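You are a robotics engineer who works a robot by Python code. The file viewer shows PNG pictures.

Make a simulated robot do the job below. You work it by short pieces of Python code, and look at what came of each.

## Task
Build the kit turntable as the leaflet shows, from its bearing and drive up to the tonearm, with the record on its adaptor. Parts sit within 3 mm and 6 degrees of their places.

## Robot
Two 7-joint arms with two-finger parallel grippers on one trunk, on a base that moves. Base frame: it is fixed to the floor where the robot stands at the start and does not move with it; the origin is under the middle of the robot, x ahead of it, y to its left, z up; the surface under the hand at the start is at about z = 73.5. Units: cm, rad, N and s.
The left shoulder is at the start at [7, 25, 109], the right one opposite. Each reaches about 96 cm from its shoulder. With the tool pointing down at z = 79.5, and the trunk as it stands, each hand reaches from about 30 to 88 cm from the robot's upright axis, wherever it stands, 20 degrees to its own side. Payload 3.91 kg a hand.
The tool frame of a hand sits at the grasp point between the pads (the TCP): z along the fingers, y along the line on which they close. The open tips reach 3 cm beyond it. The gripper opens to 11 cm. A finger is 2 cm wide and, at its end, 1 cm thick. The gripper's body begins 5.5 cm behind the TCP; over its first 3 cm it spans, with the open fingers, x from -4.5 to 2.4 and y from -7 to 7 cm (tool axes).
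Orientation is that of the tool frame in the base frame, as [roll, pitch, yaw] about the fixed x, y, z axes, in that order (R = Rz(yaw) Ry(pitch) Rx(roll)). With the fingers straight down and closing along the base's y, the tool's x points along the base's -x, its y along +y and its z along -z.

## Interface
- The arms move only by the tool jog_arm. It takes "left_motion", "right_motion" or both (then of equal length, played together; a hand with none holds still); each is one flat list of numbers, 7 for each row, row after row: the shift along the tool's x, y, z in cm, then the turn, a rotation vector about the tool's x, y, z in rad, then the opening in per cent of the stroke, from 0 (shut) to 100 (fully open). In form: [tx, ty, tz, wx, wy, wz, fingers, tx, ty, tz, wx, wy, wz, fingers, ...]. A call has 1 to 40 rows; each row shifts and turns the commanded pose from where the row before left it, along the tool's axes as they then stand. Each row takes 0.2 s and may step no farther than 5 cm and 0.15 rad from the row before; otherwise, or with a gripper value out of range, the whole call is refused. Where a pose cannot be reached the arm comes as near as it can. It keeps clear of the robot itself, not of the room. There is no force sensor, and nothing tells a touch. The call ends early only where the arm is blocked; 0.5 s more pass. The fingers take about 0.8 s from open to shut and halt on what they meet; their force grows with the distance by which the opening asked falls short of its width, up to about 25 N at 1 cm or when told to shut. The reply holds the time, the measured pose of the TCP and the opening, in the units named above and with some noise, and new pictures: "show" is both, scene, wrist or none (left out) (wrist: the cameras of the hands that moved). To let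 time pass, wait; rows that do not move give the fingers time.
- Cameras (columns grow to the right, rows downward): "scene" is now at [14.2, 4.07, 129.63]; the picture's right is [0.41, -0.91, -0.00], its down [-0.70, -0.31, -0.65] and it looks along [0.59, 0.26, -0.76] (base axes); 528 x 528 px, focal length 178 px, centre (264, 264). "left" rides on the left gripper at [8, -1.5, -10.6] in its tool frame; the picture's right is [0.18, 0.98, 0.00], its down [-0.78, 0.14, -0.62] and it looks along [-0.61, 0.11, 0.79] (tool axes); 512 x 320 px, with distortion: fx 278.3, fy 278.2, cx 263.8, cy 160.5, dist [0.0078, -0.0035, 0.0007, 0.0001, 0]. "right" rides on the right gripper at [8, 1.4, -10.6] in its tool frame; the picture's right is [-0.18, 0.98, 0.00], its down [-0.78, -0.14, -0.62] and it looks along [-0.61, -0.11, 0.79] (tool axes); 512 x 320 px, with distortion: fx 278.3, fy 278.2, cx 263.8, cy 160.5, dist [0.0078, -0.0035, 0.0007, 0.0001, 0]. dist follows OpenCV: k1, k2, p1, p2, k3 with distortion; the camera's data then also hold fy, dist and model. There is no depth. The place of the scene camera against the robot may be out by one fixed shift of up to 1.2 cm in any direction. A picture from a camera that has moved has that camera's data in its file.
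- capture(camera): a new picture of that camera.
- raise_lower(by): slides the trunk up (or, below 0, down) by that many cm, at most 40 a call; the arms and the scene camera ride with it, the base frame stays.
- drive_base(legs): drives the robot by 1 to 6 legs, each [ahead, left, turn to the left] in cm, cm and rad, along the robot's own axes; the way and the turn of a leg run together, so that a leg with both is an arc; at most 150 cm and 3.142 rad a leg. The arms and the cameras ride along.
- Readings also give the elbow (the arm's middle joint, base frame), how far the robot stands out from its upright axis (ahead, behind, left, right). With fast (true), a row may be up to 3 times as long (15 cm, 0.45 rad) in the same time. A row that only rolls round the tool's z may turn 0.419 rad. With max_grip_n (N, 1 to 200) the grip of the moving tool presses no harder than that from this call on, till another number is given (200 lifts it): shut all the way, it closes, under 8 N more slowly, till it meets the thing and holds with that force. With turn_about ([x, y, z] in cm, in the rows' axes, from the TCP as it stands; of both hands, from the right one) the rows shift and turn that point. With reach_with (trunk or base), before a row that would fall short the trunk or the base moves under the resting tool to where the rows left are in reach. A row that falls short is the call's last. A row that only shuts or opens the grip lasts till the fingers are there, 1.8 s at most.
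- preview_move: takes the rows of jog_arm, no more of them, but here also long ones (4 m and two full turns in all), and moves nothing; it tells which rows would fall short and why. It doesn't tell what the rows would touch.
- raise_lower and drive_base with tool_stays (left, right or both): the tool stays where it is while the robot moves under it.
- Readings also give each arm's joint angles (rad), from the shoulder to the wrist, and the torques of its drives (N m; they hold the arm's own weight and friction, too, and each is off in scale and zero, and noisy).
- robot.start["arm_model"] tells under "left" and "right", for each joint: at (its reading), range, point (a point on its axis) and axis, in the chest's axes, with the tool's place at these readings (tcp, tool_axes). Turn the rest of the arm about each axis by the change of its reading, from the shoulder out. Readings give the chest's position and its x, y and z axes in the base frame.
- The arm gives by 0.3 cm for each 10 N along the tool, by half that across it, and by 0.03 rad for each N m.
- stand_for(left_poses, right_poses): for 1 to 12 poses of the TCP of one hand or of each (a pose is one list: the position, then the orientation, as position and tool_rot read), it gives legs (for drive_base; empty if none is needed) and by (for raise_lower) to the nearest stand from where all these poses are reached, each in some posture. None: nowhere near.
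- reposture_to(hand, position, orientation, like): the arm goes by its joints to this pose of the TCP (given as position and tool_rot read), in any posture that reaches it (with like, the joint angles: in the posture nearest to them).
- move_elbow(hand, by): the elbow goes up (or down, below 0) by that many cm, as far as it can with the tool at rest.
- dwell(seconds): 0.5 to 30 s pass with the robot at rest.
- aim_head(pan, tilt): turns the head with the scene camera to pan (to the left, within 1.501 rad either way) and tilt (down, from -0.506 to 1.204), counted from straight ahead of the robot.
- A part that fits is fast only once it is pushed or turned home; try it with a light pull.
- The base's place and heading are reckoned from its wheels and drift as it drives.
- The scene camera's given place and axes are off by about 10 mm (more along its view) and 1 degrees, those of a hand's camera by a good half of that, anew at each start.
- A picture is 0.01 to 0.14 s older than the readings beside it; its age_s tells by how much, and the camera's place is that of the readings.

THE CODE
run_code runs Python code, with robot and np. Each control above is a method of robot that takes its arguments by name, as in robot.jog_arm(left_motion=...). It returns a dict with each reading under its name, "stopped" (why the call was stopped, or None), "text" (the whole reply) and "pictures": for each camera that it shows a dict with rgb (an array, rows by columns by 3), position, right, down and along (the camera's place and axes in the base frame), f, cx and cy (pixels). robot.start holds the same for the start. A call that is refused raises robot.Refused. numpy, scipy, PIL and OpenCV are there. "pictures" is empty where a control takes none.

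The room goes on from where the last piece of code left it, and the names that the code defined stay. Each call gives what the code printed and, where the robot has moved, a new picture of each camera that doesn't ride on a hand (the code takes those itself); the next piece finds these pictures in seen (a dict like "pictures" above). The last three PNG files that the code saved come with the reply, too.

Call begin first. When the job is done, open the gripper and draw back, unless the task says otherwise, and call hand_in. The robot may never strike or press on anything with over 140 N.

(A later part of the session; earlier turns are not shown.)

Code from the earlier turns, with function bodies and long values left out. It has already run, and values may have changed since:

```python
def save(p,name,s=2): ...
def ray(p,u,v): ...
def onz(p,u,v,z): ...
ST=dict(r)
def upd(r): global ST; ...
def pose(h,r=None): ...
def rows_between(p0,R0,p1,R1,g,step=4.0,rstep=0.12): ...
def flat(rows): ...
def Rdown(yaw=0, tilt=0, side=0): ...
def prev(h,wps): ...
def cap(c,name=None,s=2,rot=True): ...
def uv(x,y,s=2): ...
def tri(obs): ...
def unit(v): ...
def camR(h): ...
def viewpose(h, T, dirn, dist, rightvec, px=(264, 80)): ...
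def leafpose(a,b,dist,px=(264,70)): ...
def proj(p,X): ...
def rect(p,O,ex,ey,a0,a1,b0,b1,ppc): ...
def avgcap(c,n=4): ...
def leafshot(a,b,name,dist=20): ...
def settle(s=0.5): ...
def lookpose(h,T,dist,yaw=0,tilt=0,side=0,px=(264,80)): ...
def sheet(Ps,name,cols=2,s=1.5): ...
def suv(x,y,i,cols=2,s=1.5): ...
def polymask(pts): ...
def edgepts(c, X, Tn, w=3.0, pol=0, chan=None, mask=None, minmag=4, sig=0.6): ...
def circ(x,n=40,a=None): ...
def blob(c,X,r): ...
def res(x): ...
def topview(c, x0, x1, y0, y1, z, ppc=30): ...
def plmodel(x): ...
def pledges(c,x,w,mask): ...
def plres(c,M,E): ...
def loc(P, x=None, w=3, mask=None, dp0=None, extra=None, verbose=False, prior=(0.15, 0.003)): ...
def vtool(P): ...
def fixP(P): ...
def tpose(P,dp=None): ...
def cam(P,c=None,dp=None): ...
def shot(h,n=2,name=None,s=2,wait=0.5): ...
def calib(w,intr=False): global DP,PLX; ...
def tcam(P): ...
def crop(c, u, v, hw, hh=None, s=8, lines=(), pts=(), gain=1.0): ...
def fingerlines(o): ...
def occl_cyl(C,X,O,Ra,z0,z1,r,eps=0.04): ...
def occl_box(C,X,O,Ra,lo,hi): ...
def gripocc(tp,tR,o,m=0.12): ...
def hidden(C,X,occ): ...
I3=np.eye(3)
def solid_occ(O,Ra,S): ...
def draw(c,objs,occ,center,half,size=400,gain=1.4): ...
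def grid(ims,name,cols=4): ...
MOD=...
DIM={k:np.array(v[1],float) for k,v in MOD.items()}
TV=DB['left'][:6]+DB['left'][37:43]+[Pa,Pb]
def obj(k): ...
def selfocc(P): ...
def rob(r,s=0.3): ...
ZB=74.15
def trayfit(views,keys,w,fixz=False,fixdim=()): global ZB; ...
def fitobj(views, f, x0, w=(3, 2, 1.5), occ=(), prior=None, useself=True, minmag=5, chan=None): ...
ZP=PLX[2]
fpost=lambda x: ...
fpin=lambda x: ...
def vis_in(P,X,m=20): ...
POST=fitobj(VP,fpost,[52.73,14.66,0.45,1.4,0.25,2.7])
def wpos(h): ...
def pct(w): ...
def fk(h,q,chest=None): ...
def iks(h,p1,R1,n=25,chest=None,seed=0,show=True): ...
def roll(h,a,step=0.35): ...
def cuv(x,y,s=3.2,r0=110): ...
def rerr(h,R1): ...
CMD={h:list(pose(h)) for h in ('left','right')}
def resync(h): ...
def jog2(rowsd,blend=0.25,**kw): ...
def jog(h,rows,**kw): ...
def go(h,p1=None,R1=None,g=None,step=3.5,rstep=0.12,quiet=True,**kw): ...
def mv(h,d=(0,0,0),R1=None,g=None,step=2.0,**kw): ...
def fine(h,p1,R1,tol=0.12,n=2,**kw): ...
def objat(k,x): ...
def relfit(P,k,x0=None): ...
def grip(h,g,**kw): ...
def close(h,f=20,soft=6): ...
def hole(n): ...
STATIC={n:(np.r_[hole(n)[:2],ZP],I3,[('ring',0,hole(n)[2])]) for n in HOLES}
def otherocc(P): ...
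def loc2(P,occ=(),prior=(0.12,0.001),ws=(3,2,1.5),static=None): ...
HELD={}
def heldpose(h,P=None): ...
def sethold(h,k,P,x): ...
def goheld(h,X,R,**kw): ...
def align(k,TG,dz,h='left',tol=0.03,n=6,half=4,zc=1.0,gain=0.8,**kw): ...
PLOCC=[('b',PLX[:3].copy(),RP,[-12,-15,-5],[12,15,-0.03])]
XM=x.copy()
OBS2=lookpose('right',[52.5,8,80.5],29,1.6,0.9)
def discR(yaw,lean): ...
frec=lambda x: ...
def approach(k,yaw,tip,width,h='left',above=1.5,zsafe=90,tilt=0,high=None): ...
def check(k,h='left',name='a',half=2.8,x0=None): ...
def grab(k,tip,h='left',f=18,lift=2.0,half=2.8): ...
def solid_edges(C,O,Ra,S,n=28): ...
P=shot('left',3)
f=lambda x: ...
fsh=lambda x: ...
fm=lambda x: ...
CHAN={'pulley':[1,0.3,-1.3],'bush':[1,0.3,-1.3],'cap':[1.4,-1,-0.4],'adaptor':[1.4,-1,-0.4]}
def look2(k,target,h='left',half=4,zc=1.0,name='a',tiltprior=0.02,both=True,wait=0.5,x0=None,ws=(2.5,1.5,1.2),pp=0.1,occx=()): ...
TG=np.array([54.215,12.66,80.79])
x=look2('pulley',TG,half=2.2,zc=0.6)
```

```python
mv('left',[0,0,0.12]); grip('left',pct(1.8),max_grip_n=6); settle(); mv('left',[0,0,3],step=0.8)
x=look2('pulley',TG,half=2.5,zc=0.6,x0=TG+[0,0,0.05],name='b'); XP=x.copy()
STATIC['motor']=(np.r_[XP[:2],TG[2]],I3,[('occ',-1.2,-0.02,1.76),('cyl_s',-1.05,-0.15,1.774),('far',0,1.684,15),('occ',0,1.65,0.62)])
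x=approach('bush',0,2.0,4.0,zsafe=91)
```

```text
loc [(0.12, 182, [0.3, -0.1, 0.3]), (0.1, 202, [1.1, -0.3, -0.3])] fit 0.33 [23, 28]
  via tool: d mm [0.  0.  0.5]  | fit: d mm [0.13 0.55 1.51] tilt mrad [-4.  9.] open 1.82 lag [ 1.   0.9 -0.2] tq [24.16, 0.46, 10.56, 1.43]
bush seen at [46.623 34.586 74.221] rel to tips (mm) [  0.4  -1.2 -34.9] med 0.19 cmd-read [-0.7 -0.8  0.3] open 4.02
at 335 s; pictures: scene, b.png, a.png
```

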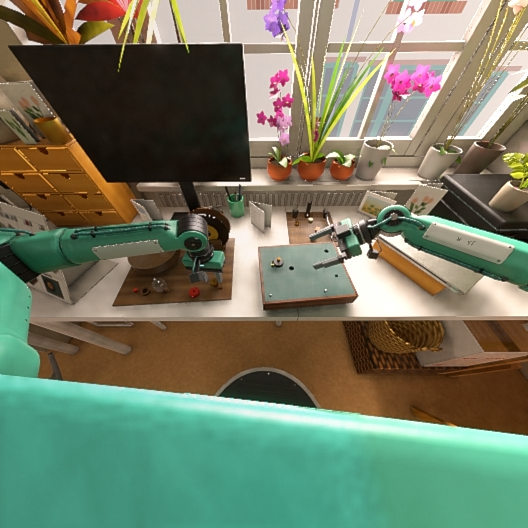

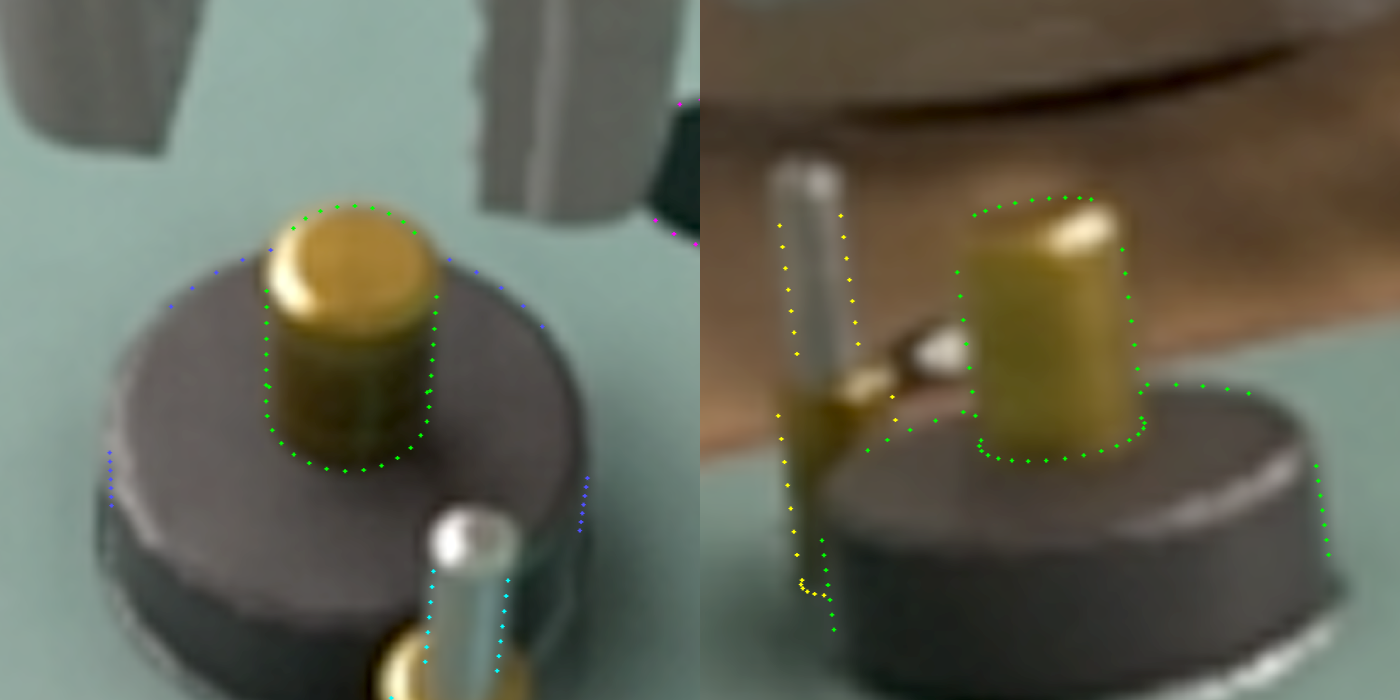

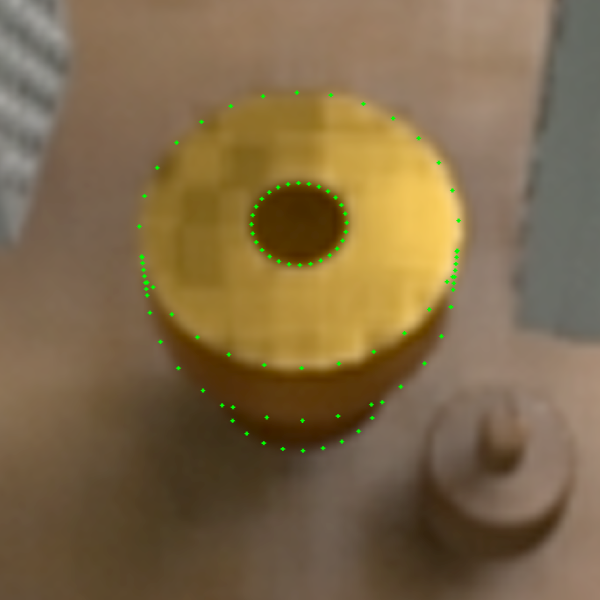

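```python
grab('bush',2.0,f=20,half=3)
import shutil; shutil.copy('a.png','b.png')
go('right',*OBS2)
TG=np.r_[hole('small')[:2],ZP]
mv('left',[0,0,10],step=3); R=Rdown(-1.2); goheld('left',TG+[0,0,6],R); goheld('left',TG+[0,0,1.2],R,step=1.5)
x=look2('bush',TG,half=3,zc=1)
```

```text
bush seen at [46.546 34.536 74.219] rel to tips (mm) [ -0.6   0.1 -19.9] med 0.23 cmd-read [-0.5  0.   0.4] open 4.02
closed 2.72 2.66
bush seen at [46.428 34.611 74.219] rel to tips (mm) [ -0.9  -0.  -19.6] med 0.2 cmd-read [ 0.3 -0.7  0.7] open 2.66
held [ 0.099 -0.01   4.962]
after lift: shift mm [-0.03  0.    0.09] 2.66
loc [(0.09, 145, [-0.3, 0.5, -0.9]), (0.08, 235, [0.1, -1.2, -0.4])] fit 0.25 [70, 56]
  via tool: d mm [ 0.18  0.96 12.22]  | fit: d mm [ 0.03  1.4  12.66] tilt mrad [12.  3.] open 2.66 lag [0.1 0.5 0. ] tq [25.86, -1.16, 10.55, 1.35]
at 349 s; pictures: scene, b.png, a.png
```

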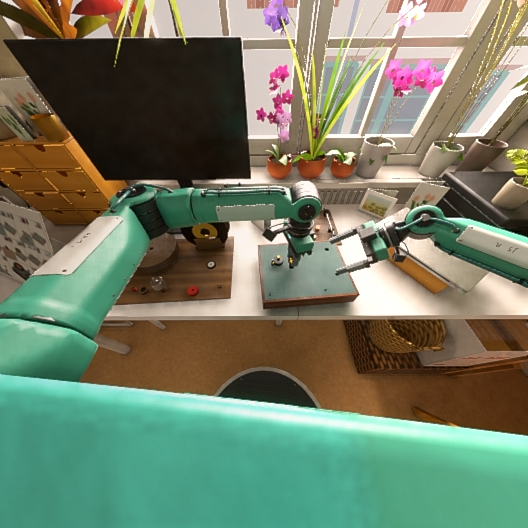

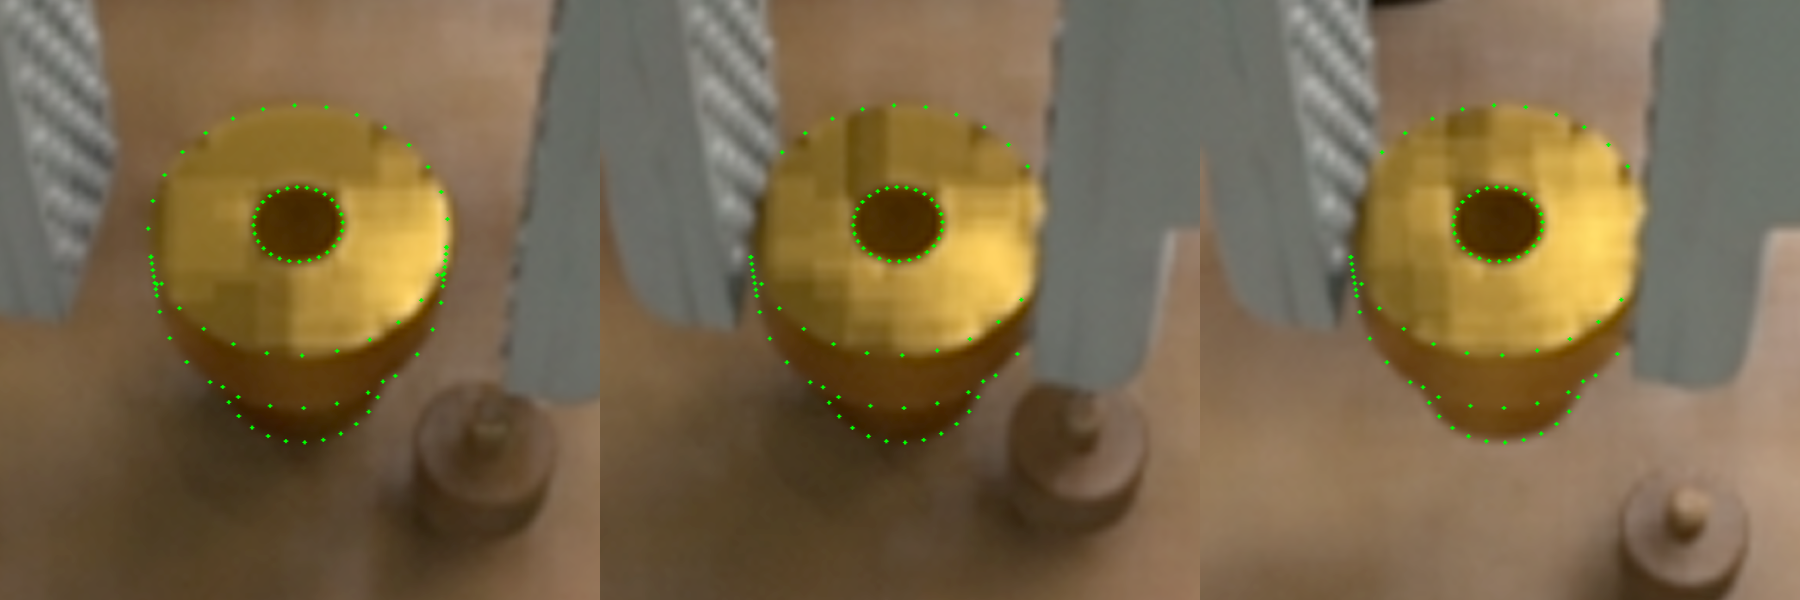

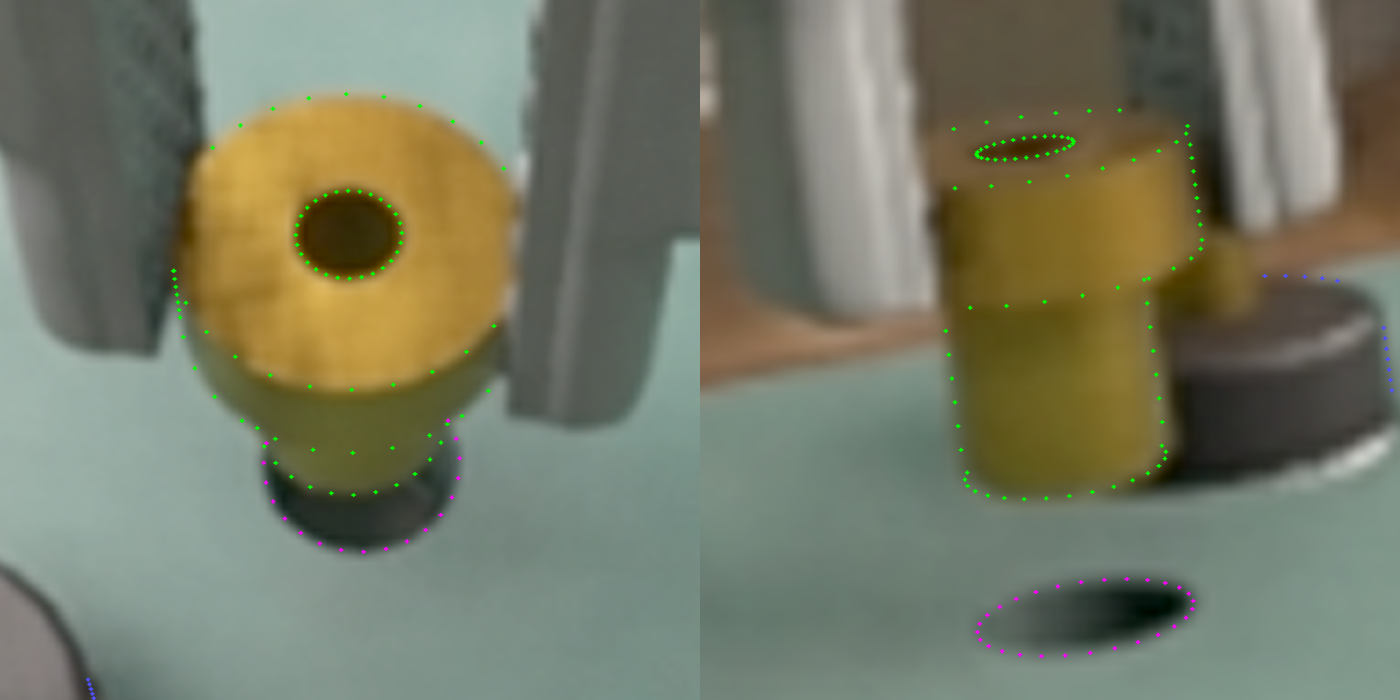

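```python
def lower(k,TG,zs,h='left',lagmax=0.2,corr=0.5,**kw):
    x=lower.x
    for z in zs:
        e=TG-x[:3]; mv(h,[e[0]*corr,e[1]*corr,e[2]+z],step=0.15)
        x=look2(k,TG,h,**kw); lower.x=x
        if x[2]-TG[2]-z>lagmax-0.05: print('resistance at',x[2]-TG[2]); break
    return x
mv('left',[0,-0.1,-1.0],step=0.35)
lower.x=align('bush',TG,0.22,half=3,zc=1,tiltprior=0.01)
x=lower('bush',TG,[-0.25,-1.0,-1.65,-1.97],half=3,zc=1.8)
```

```text
loc [(0.12, 124, [0.4, 0.2, 0.3]), (0.08, 210, [0.1, -1.2, -0.5])] fit 0.24 [70, 56]
  via tool: d mm [-0.37 -0.97  1.87]  | fit: d mm [-0.58 -0.61  2.19] tilt mrad [11.  6.] open 2.66 lag [-0.5 -0.4 -0.3] tq [26.6, -0.35, 10.44, 1.55]
loc [(0.12, 122, [-0.1, -0.6, -0.5]), (0.08, 212, [0.1, -1.2, -0.5])] fit 0.24 [69, 56]
  via tool: d mm [ 0.44 -0.78  1.72]  | fit: d mm [ 0.2  -0.44  2.04] tilt mrad [11.  7.] open 2.66 lag [-0.1 -0.7 -0.5] tq [26.03, -0.8, 11.2, 0.83]
loc [(0.12, 122, [-0.0, -0.1, 0.2]), (0.08, 210, [0.1, -1.2, -0.5])] fit 0.27 [68, 57]
  via tool: d mm [0.18 0.28 1.52]  | fit: d mm [-0.05  0.53  1.79] tilt mrad [8. 6.] open 2.66 lag [-0.2  0.  -0.7] tq [26.42, -0.85, 10.54, 1.8]
loc [(0.11, 127, [-0.5, -0.5, 0.1]), (0.08, 212, [0.1, -1.2, -0.5])] fit 0.28 [71, 60]
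  via tool: d mm [ 1.12 -0.66  1.31]  | fit: d mm [ 0.83 -0.35  1.68] tilt mrad [9. 8.] open 2.66 lag [ 0.7 -0.5 -0.9] tq [26.54, 0.02, 10.65, 1.75]
loc [(0.13, 127, [-0.1, -0.8, 0.0]), (0.09, 211, [0.1, -1.2, -0.5])] fit 0.25 [68, 64]
  via tool: d mm [ 0.07 -0.65  2.05]  | fit: d mm [-0.11 -0.36  2.29] tilt mrad [11.  6.] open 2.66 lag [ 0.3 -0.8 -0.1] tq [26.1, -0.61, 10.88, 1.63]
loc [(0.13, 126, [-0.0, -0.8, -0.1]), (0.08, 212, [0.1, -1.2, -0.5])] fit 0.22 [69, 58]
  via tool: d mm [ 0.3 -0.5  2.3]  | fit: d mm [ 0.11 -0.19  2.57] tilt mrad [10.  6.] open 2.66 lag [ 0.4 -0.9  0.1] tq [27.02, -0.31, 10.95, 1.63]
loc [(0.12, 125, [-0.4, 0.0, -0.1]), (0.08, 212, [0.1, -1.2, -0.5])] fit 0.26 [58, 39]
  via tool: d mm [-0.1  -0.53 -2.84]  | fit: d mm [-0.5  -0.02 -2.39] tilt mrad [15. 10.] open 2.66 lag [ 0.1 -1.   0.1] tq [26.46, -0.75, 10.92, 1.31]
loc [(0.12, 102, [0.1, -0.5, -0.2]), (0.08, 218, [0.1, -1.2, -0.5])] fit 0.25 [62, 40]
  via tool: d mm [ -0.18  -0.19 -11.1 ]  | fit: d mm [ -0.49   0.29 -10.72] tilt mrad [16.  6.] open 2.66 lag [-0.3 -0.7 -0.6] tq [26.16, 0.3, 10.8, 0.88]
loc [(0.1, 93, [-0.3, -0.7, -0.6]), (0.1, 225, [0.1, -1.2, -0.5])] fit 0.28 [63, 41]
  via tool: d mm [ -0.5   -0.05 -16.2 ]  | fit: d mm [ -1.03   0.5  -15.55] tilt mrad [14.  8.] open 2.66 lag [-0.9 -0.4  0.1] tq [25.72, -1.02, 10.85, 1.52]
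loc [(0.1, 95, [-0.2, -0.1, -0.1]), (0.09, 215, [0.2, -1.2, -0.5])] fit 0.27 [61, 45]
  via tool: d mm [ -0.27  -0.06 -17.77]  | fit: d mm [ -0.88   0.34 -17.13] tilt mrad [ 5. 10.] open 2.66 lag [-1.2 -0.1  2.7] tq [22.38, -0.2, 7.04, 1.27]
resistance at -1.7128648271039424
at 362 s; pictures: scene, a.png
```

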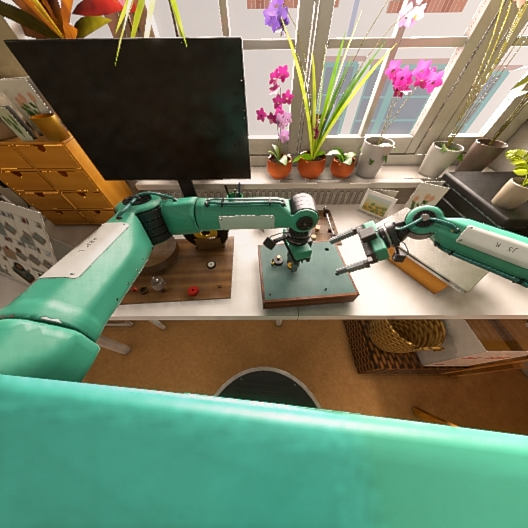

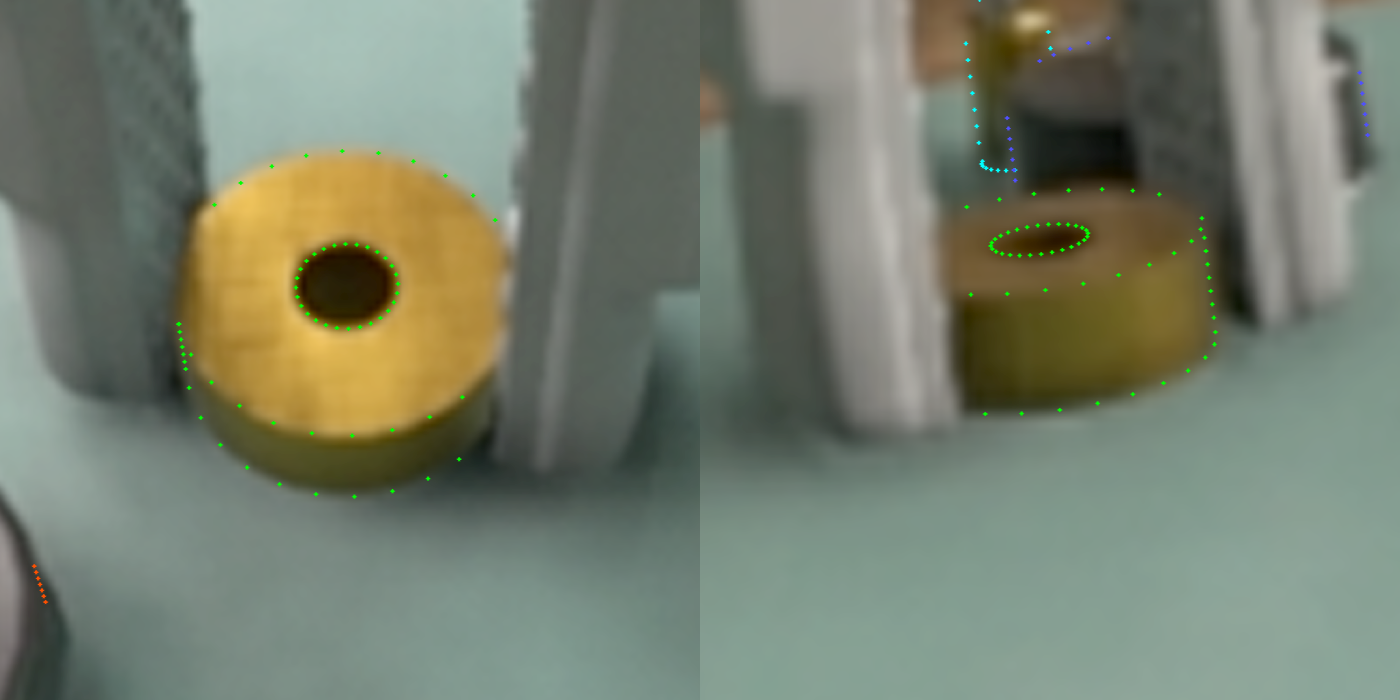

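```python
mv('left',[0,0,0.24]); grip('left',pct(3.4),max_grip_n=6); settle(); mv('left',[0,0,3],step=0.8)
CHAN.pop('bush'); x=look2('bush',TG,half=2.5,zc=2.2,x0=TG+[0,0,-1.77],name='b',tiltprior=0.003); XB=x.copy()
del STATIC['small']
STATIC['bush']=(XB[:3].copy(),I3,[('cyl_t',1.8,DIM['bush'][3],DIM['bush'][2]),('ring',DIM['bush'][3],DIM['bush'][4])])
x=approach('idler',0.0,0.17,4.9,zsafe=91)
```

```text
loc [(0.08, 120, [-0.1, -0.7, 0.6]), (0.09, 239, [0.1, -1.2, -0.5])] fit 0.1 [80, 82]
  via tool: d mm [  0.    0.  -17.7]  | fit: d mm [  0.05   0.07 -17.39] tilt mrad [-0. -0.] open 3.41 lag [-1.1 -1.  -0.1] tq [25.6, -0.57, 10.85, 0.95]
idler seen at [54.55  38.107 74.22 ] rel to tips (mm) [  0.8   0.4 -16.8] med 0.14 cmd-read [ 1.5 -0.3 -0.3] open 4.9
at 373 s; pictures: scene, b.png, a.png
```

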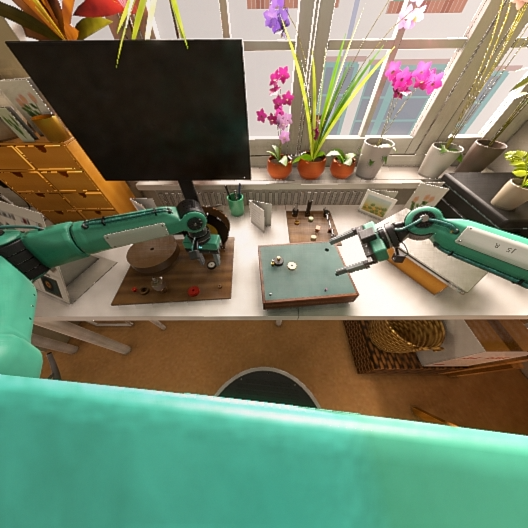

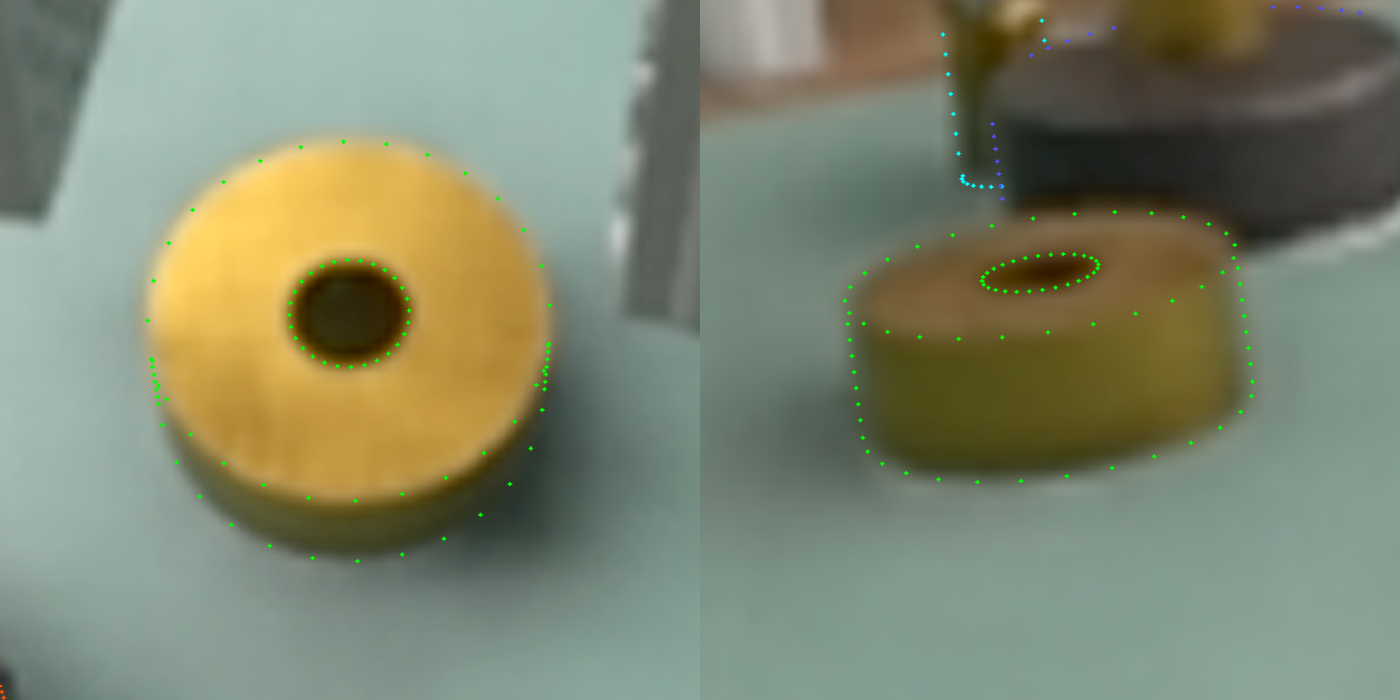

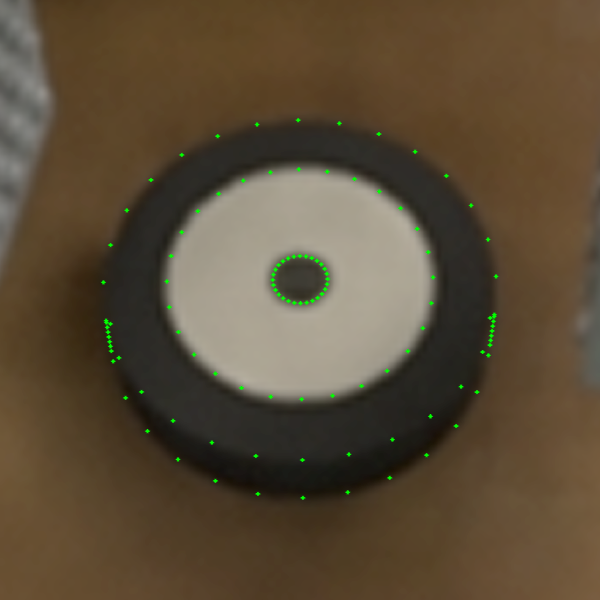

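```python
grab('idler',0.15,f=18,half=3)
shutil.copy('a.png','b.png')
go('right',*lookpose('right',[52.6,14.6,82],27,1.6,0.95))
TG=np.r_[POST[:2],ZP+POST[3]]
mv('left',[0,0,10],step=3); R=Rdown(-0.95); goheld('left',TG+[0,0,7],R); goheld('left',TG+[0,0,4.8],R,step=1.5)
x=look2('idler',TG,half=4.5,zc=-1.5)
fps=lambda x:(np.r_[x[:2],ZP],I3,[('cyl_s',POST[3]+0.1,POST[5]-0.1,x[2]),('cyl_s',0.6,POST[3],x[3])])
print(fitobj(look2.V,fps,[POST[0],POST[1],0.23,0.44],w=(1.5,1.2),occ=solid_occ(*objat('idler',x))+solid_occ(*STATIC['motor']),prior=[.05,.05,.03,.03]),fitobj.info,POST)
```

```text
idler seen at [54.639 38.009 74.216] rel to tips (mm) [-0.6 -0.  -1.5] med 0.15 cmd-read [-0.1  0.6 -0.2] open 4.93
closed 3.57 3.5
idler seen at [54.623 38.067 74.209] rel to tips (mm) [-0.5 -0.  -0.7] med 0.22 cmd-read [-0.1  0.2  0.6] open 3.5
held [ 0.054 -0.002  3.074]
after lift: shift mm [ 0.05  0.01 -0.12] 3.5
loc [(0.1, 160, [0.0, 0.4, -0.3]), (0.11, 233, [-0.0, 0.4, -0.4])] fit 0.23 [91, 66]
  via tool: d mm [ 0.01 -0.83 47.64]  | fit: d mm [ 0.43 -1.36 46.68] tilt mrad [-32.   2.] open 3.5 lag [ 0.1 -0.5 -0.3] tq [25.97, -0.19, 10.69, 0.99]
[52.615 14.648  0.252  0.432] {'med': 0.15487520528107773, 'n': [23, 22], 'sd': array([0.011, 0.015, 0.011, 0.009])} [52.614 14.627  0.438  1.51   0.235  3.009]
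at 386 s; pictures: scene, b.png, a.png
```

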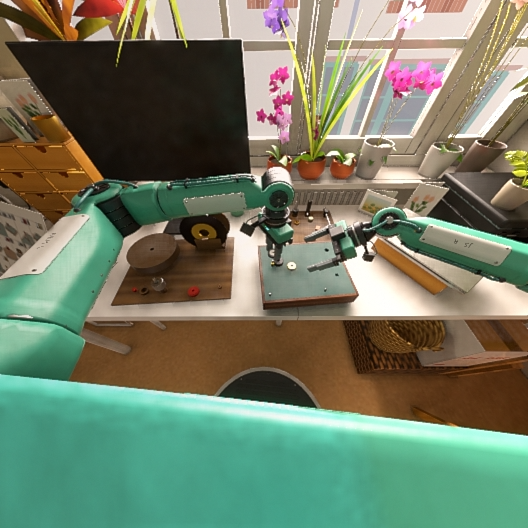

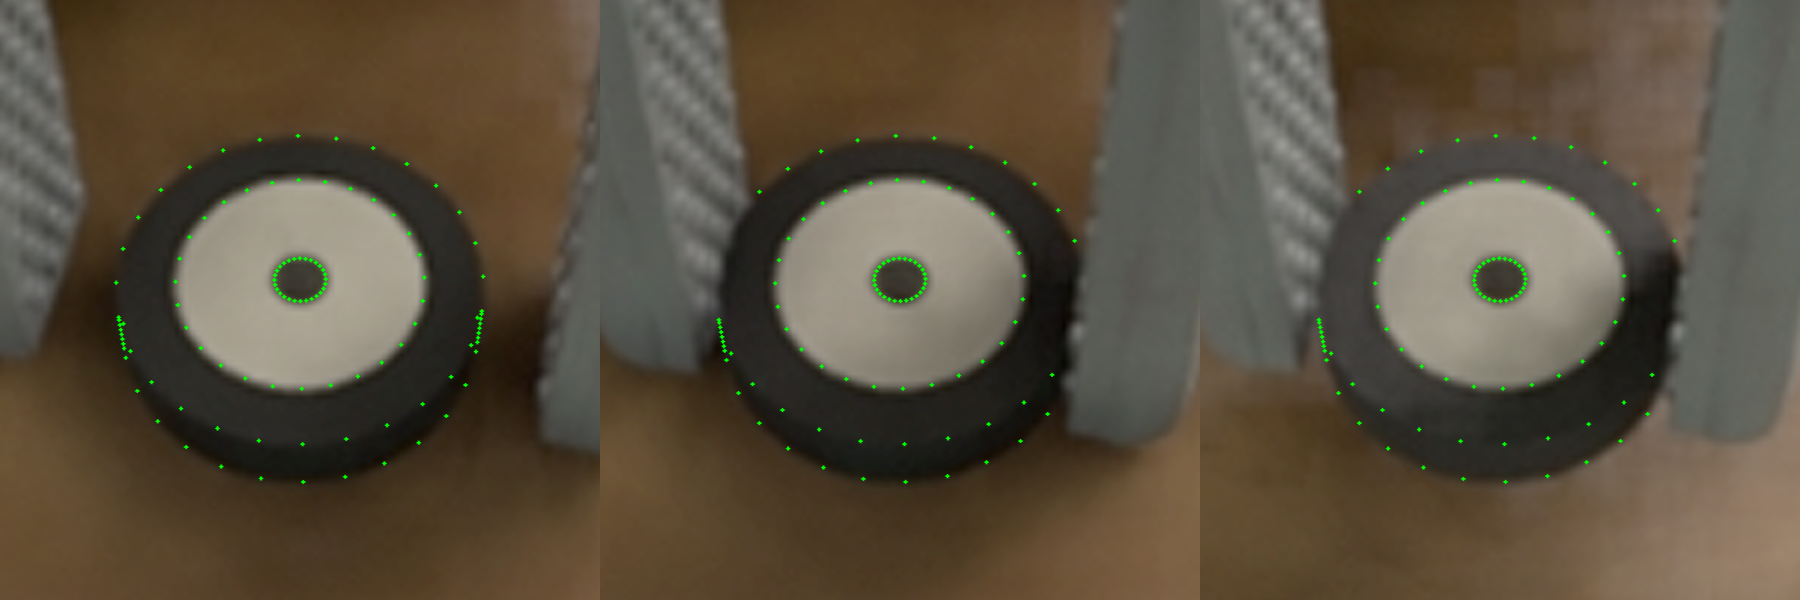

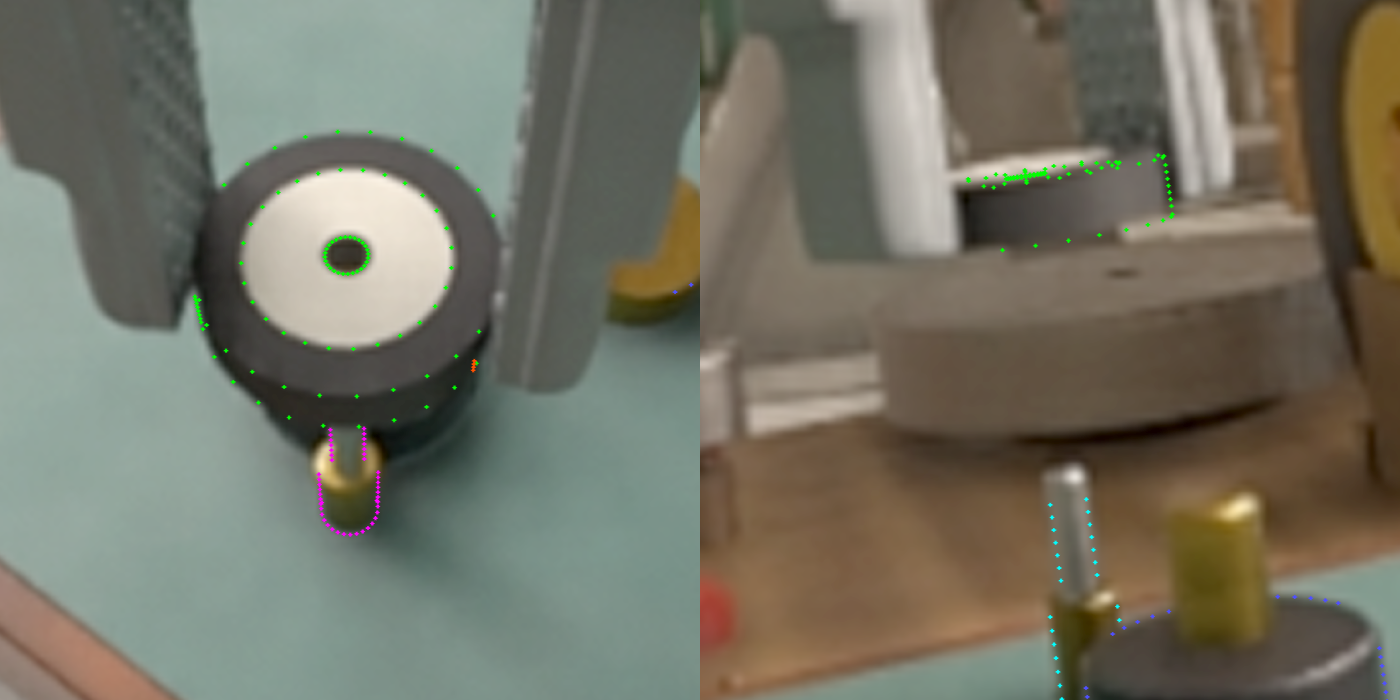

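```python
MOD['idler']=(lambda d:[('cyl',d[5],d[1],d[0]),('ring',d[4],d[2]),('ring',d[4],d[3])],None,None)
f=lambda x:(np.r_[x[:2],ZB],I3,MOD['idler'][0](x[2:]))
x=fitobj([P for P in TV if vis_in(P,[54.6,38,75],10)],f,[54.638,38.042,1.8,0.72,1.22,0.26,0.82,0.02],w=(1.5,1.2),prior=[.1]*7+[0.01]); print(x,fitobj.info)
DIM['idler']=x[2:]
TG=np.array([52.615,14.637,ZP+1.51])
mv('left',[0,0.09,-2.6],step=0.7)
x=look2('idler',TG,half=3,zc=0,tiltprior=0.01)
```

```text
[54.638 38.042  1.806  0.735  1.224  0.253  0.767  0.008] {'med': 0.09547411948447426, 'n': [111, 108, 112, 111, 111, 93, 110, 111, 93, 101, 111, 56, 91], 'sd': array([0.003, 0.002, 0.003, 0.008, 0.003, 0.003, 0.005, 0.007])}
loc [(0.13, 141, [-0.1, -0.2, -0.5]), (0.11, 232, [-0.0, 0.5, -0.4])] fit 0.2 [94, 53]
  via tool: d mm [-0.64  0.58 21.82]  | fit: d mm [-0.72  0.51 21.81] tilt mrad [-2.  5.] open 3.5 lag [-0.5  0.1 -0.1] tq [25.76, -0.53, 10.64, 1.29]
at 388 s; pictures: scene, a.png
```

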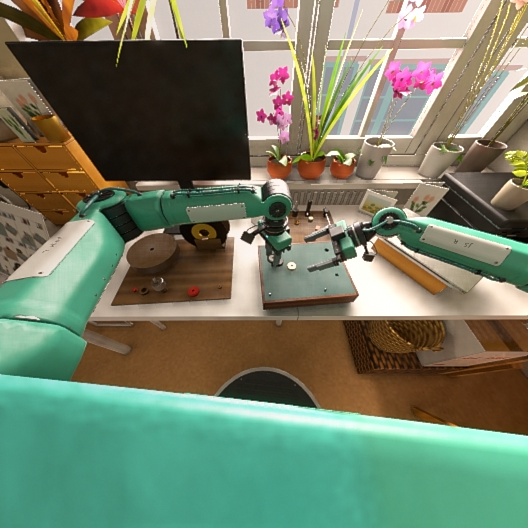

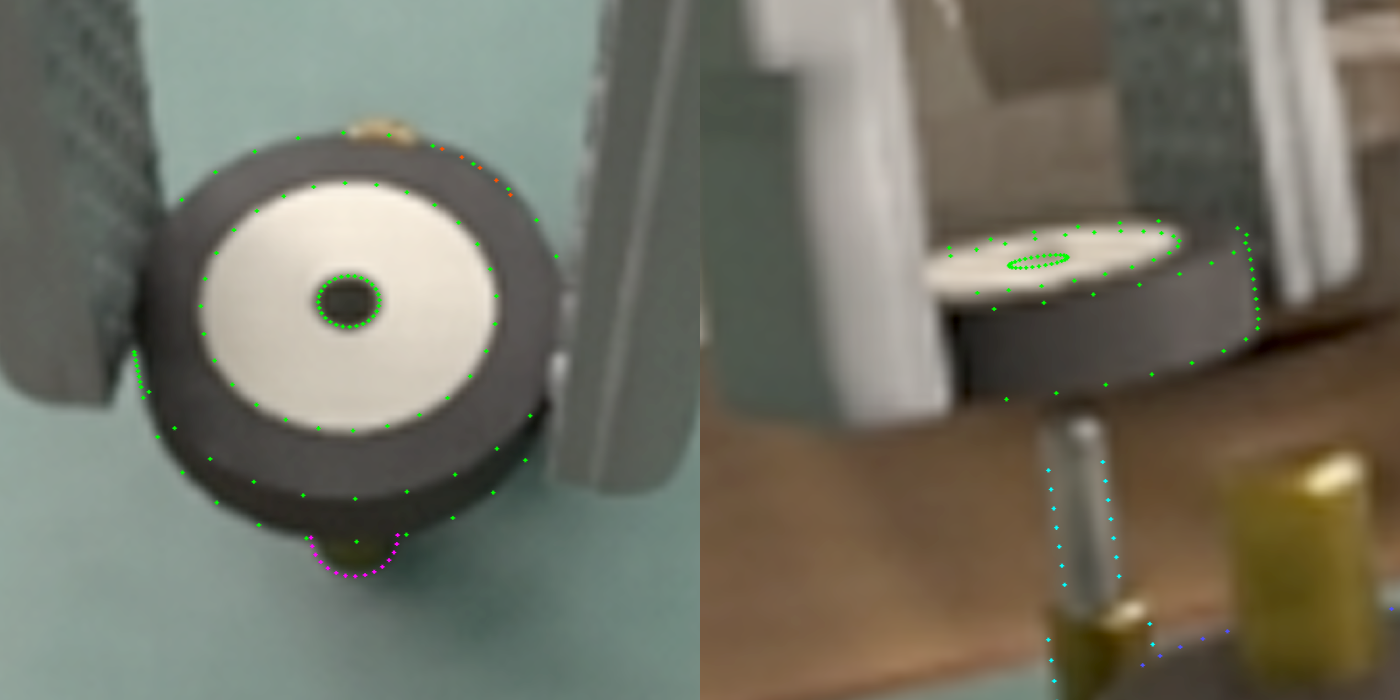

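```python
mv('left',[0.05,-0.04,-0.3],step=0.15)
lower.x=align('idler',TG,1.87,half=3,zc=0,tiltprior=0.01,tol=0.025,n=8,gain=0.6)
x=lower('idler',TG,[1.35,0.8],half=3,zc=0,tiltprior=0.02)
```

```text
loc [(0.1, 139, [0.4, -0.3, 0.2]), (0.12, 232, [-0.0, 0.5, -0.4])] fit 0.19 [92, 55]
  via tool: d mm [ 0.05  0.99 18.54]  | fit: d mm [-0.02  0.92 18.53] tilt mrad [-3.  5.] open 3.5 lag [-0.3  0.9 -0.4] tq [25.32, 0.31, 10.03, 0.9]
loc [(0.09, 141, [-0.5, -0.1, 0.5]), (0.13, 232, [0.0, 0.5, -0.4])] fit 0.19 [92, 55]
  via tool: d mm [-0.18  0.15 18.78]  | fit: d mm [-0.29  0.13 18.83] tilt mrad [1. 6.] open 3.5 lag [-0.6  0.6 -0.1] tq [25.43, 0.57, 10.75, 1.84]
loc [(0.09, 141, [-0.5, -0.1, 0.5]), (0.12, 231, [-0.0, 0.5, -0.4])] fit 0.2 [92, 55]
  via tool: d mm [-0.17  0.19 18.74]  | fit: d mm [-0.29  0.18 18.82] tilt mrad [1. 6.] open 3.5 lag [-0.7  0.7 -0.2] tq [25.9, -0.56, 10.19, 0.82]
loc [(0.09, 141, [-0.5, -0.1, 0.5]), (0.11, 232, [-0.0, 0.5, -0.4])] fit 0.19 [92, 56]
  via tool: d mm [-0.17  0.16 18.73]  | fit: d mm [-0.29  0.14 18.79] tilt mrad [-0.  5.] open 3.5 lag [-0.9  0.8 -0.2] tq [25.71, 0.13, 10.46, 1.39]
loc [(0.11, 138, [-0.1, -0.6, -0.4]), (0.11, 230, [0.0, 0.4, -0.4])] fit 0.19 [91, 51]
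  via tool: d mm [ 0.73 -0.6  18.93]  | fit: d mm [ 0.67 -0.68 18.9 ] tilt mrad [-3.  4.] open 3.5 lag [-0.2  0.2  0. ] tq [25.71, 0.35, 10.14, 0.82]
loc [(0.09, 138, [0.4, -0.4, 0.1]), (0.12, 230, [-0.0, 0.5, -0.4])] fit 0.19 [91, 56]
  via tool: d mm [-0.33 -0.54 19.01]  | fit: d mm [-0.47 -0.55 19.1 ] tilt mrad [1. 6.] open 3.5 lag [-0.8 -0.2  0.1] tq [25.65, -0.14, 10.85, 1.38]
loc [(0.09, 141, [0.3, 0.1, -0.3]), (0.11, 232, [-0.0, 0.4, -0.4])] fit 0.18 [92, 54]
  via tool: d mm [ 0.43  0.76 19.17]  | fit: d mm [ 0.32  0.73 19.19] tilt mrad [3. 5.] open 3.5 lag [-0.3  0.7  0.3] tq [25.03, -0.47, 9.89, 1.25]
loc [(0.08, 140, [0.3, 0.0, -0.4]), (0.11, 233, [-0.0, 0.5, -0.4])] fit 0.18 [92, 55]
  via tool: d mm [ 0.39  0.67 19.15]  | fit: d mm [ 0.28  0.64 19.19] tilt mrad [2. 5.] open 3.5 lag [-0.2  1.1  0.3] tq [25.85, 0.06, 10.07, 1.57]
loc [(0.06, 136, [-0.5, 0.0, -0.3]), (0.11, 226, [-0.0, 0.4, -0.4])] fit 0.19 [92, 60]
  via tool: d mm [-0.49 -0.62 14.66]  | fit: d mm [-0.5  -0.73 14.53] tilt mrad [-3.  2.] open 3.5 lag [-1.   0.1  1.5] tq [25.47, 0.12, 10.86, 1.32]
loc [(0.11, 123, [-0.5, -0.8, 0.4]), (0.11, 221, [0.0, 0.4, -0.3])] fit 0.19 [86, 48]
  via tool: d mm [-0.56 -0.14  6.8 ]  | fit: d mm [-0.72 -0.17  6.81] tilt mrad [ 5. -2.] open 3.5 lag [-1.3  0.2  0.1] tq [25.49, 0.05, 9.83, 2.96]
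at 399 s; pictures: scene, a.png
```

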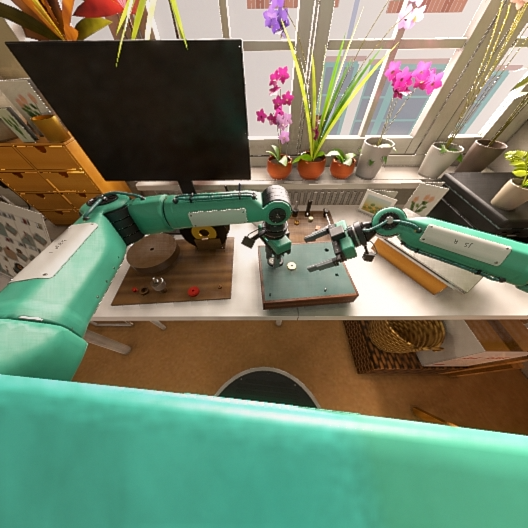

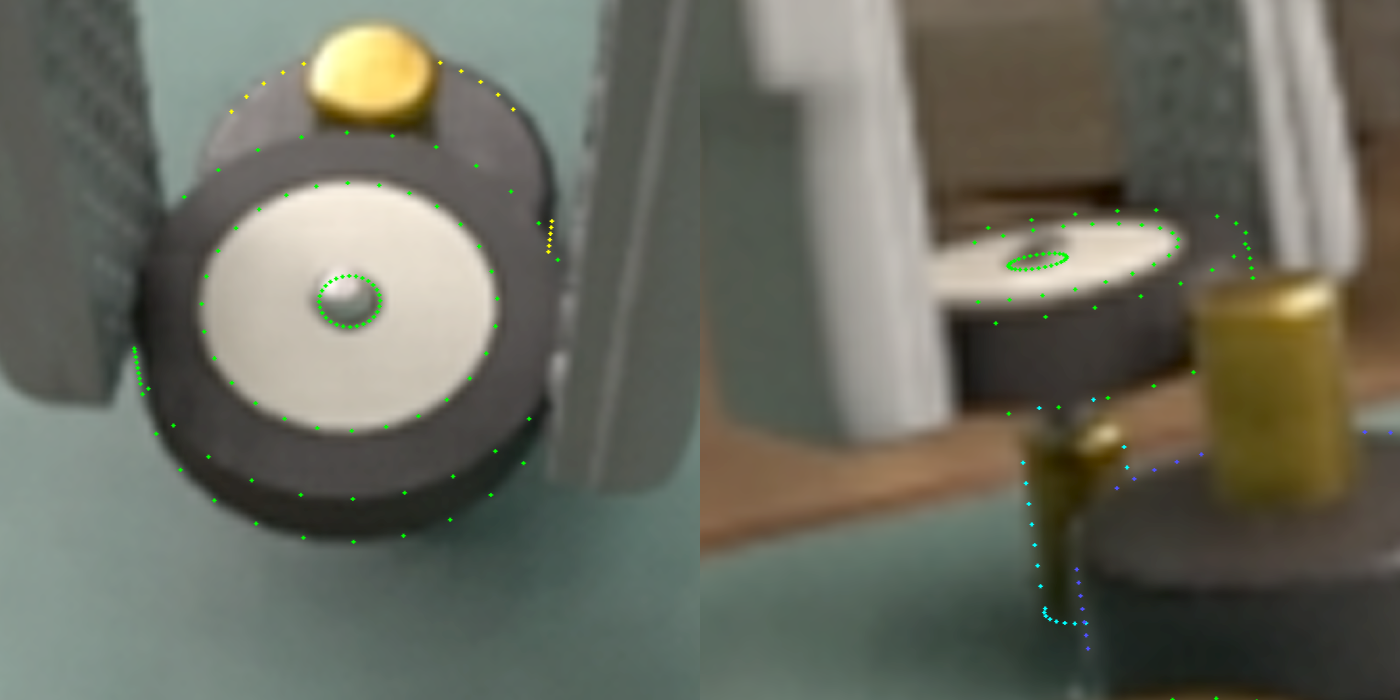

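```python
x=lower('idler',TG,[0.15,-0.15],half=3,zc=0,tiltprior=0.02)
def release(h,w,up=3,back=0.12):
    mv(h,[0,0,back]); grip(h,pct(w),max_grip_n=6); settle(); mv(h,[0,0,up],step=0.8)
release('left',4.3)
x=look2('idler',TG,half=3.5,zc=0.3,x0=TG,name='b'); XI=x.copy()
```

```text
loc [(0.1, 131, [0.1, 0.4, 0.5]), (0.11, 212, [-0.0, 0.4, -0.4])] fit 0.17 [84, 39]
  via tool: d mm [0.4  0.14 1.92]  | fit: d mm [0.26 0.11 1.93] tilt mrad [2. 3.] open 3.5 lag [-0.6  0.4  0.6] tq [25.8, -0.22, 10.6, 1.91]
loc [(0.11, 128, [0.5, -0.5, -0.3]), (0.11, 213, [-0.0, 0.4, -0.4])] fit 0.17 [82, 34]
  via tool: d mm [0.29 0.18 0.46]  | fit: d mm [0.14 0.17 0.48] tilt mrad [-1. 10.] open 3.5 lag [-0.7  0.6  2.5] tq [24.26, 0.36, 9.24, 0.6]
resistance at 0.04826213311851291
loc [(0.1, 144, [-0.4, -0.7, 0.3]), (0.11, 215, [-0.0, 0.4, -0.3])] fit 0.12 [94, 64]
  via tool: d mm [0. 0. 0.]  | fit: d mm [0.22 0.25 0.5 ] tilt mrad [5. 4.] open 4.3 lag [-0.5  0.3  1.6] tq [25.22, -0.16, 9.87, 1.55]
at 405 s; pictures: scene, a.png, b.png
```

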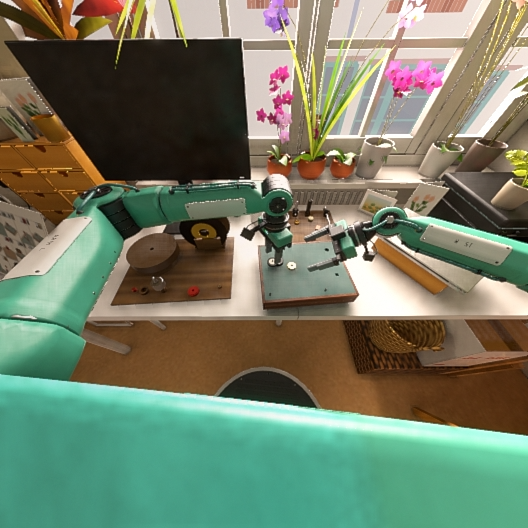

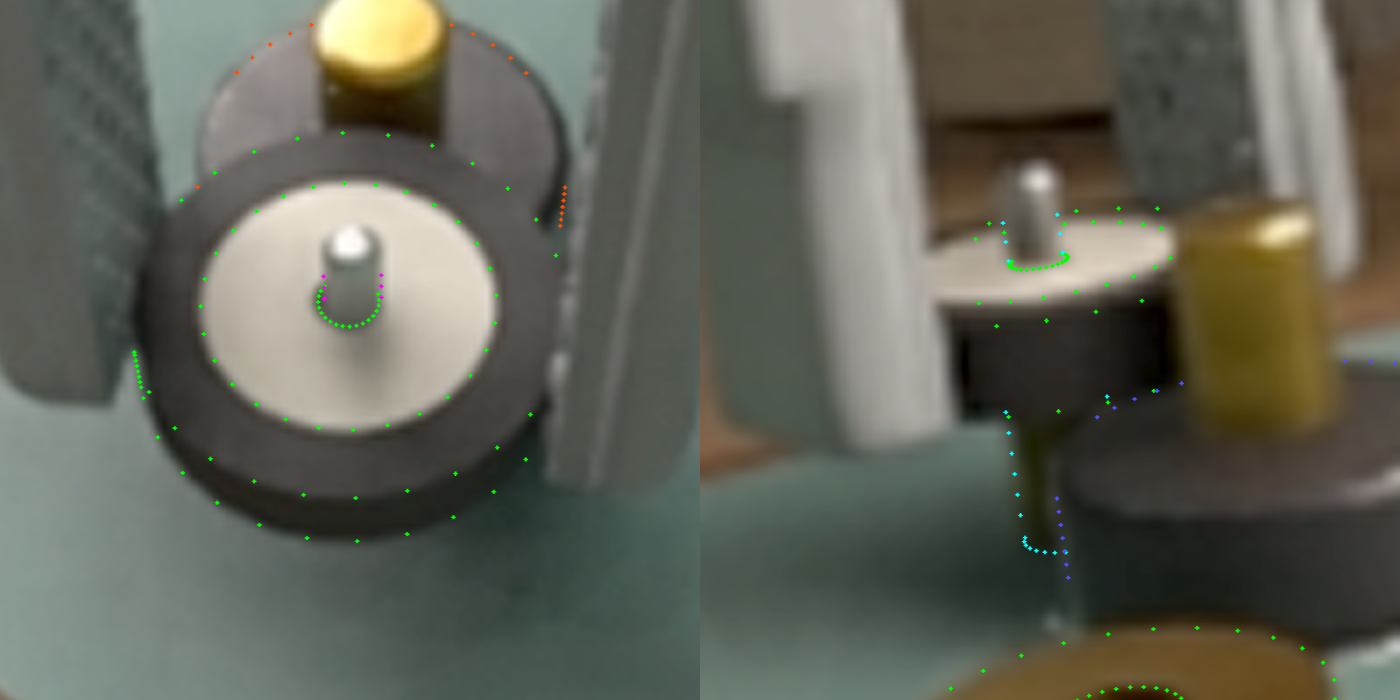

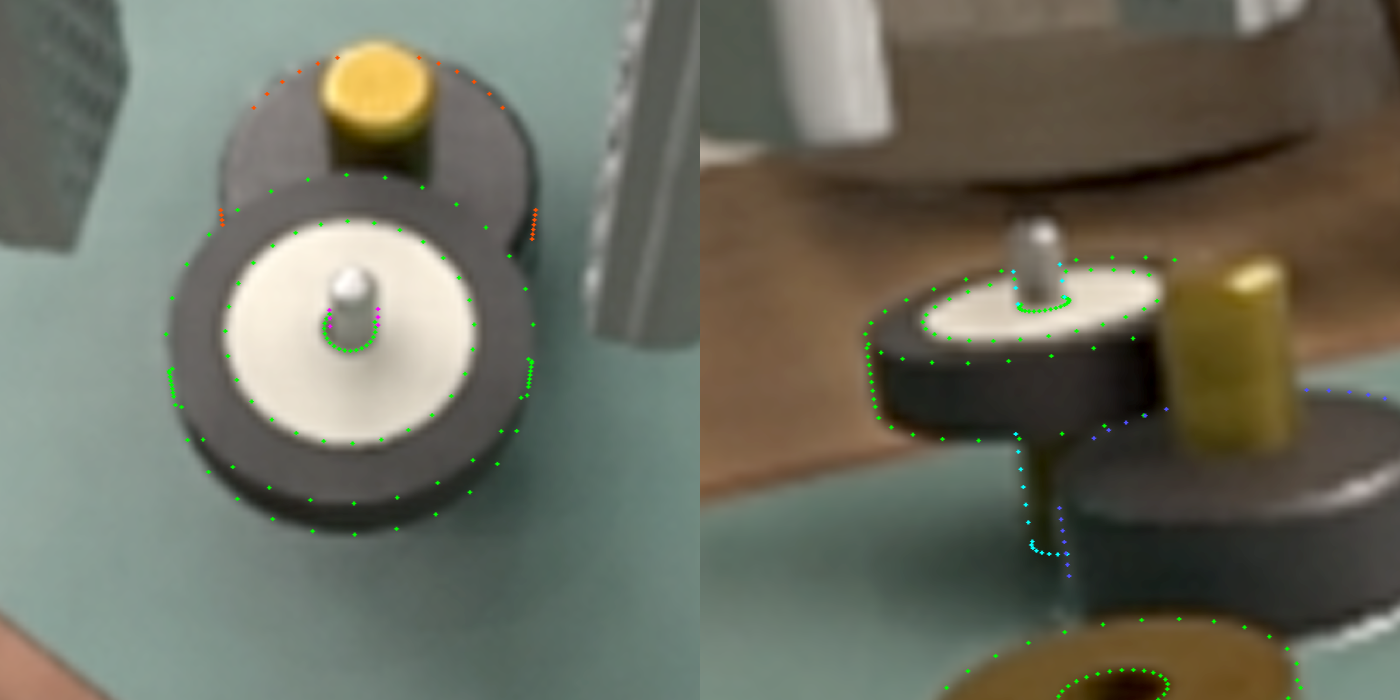

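```python
STATIC['idler']=objat('idler',XI[:3])
STATIC['post']=(np.r_[POST[:2],ZP],I3,[('cyl_b',0,POST[3],POST[2]),('occ',POST[3],3.2,0.26)])
STATIC['motor']=(STATIC['motor'][0],I3,[('occ',-1.2,-0.02,1.76),('cyl_s',-1.05,-0.15,1.774),('occ',0,1.7,0.65)])
MOD['spindle']=(lambda d:[('cyl_s',2.25,d[1],d[6]),('cyl',d[1],d[2],d[0]),('cyl_s',d[2],d[4],d[3]),('cyl_s',d[4]+0.15,7.6,d[5])],None,None)
x=approach('spindle',0.0,3.7,5.2,zsafe=93,above=4.5)
check('spindle',half=4.5,name=None); im=check.im
mv('left',[0,0,-2.5],step=0.8); check('spindle',half=4.5,name=None); grid([im,check.im],'a',2)
```

```text
spindle seen at [42.565 51.802 74.21 ] rel to tips (mm) [  0.7  -1.  -81.8] med 0.23 cmd-read [ 0.9 -0.1 -0. ] open 5.19
spindle seen at [42.568 51.802 74.21 ] rel to tips (mm) [  0.7  -1.1 -81.9] med 0.24 cmd-read [ 0.9 -0.1 -0.1] open 5.19
spindle seen at [42.602 51.887 74.212] rel to tips (mm) [ -0.4  -0.4 -57.3] med 0.45 cmd-read [-0.5 -0.3 -0.5] open 5.19
at 413 s; pictures: scene, a.png
```

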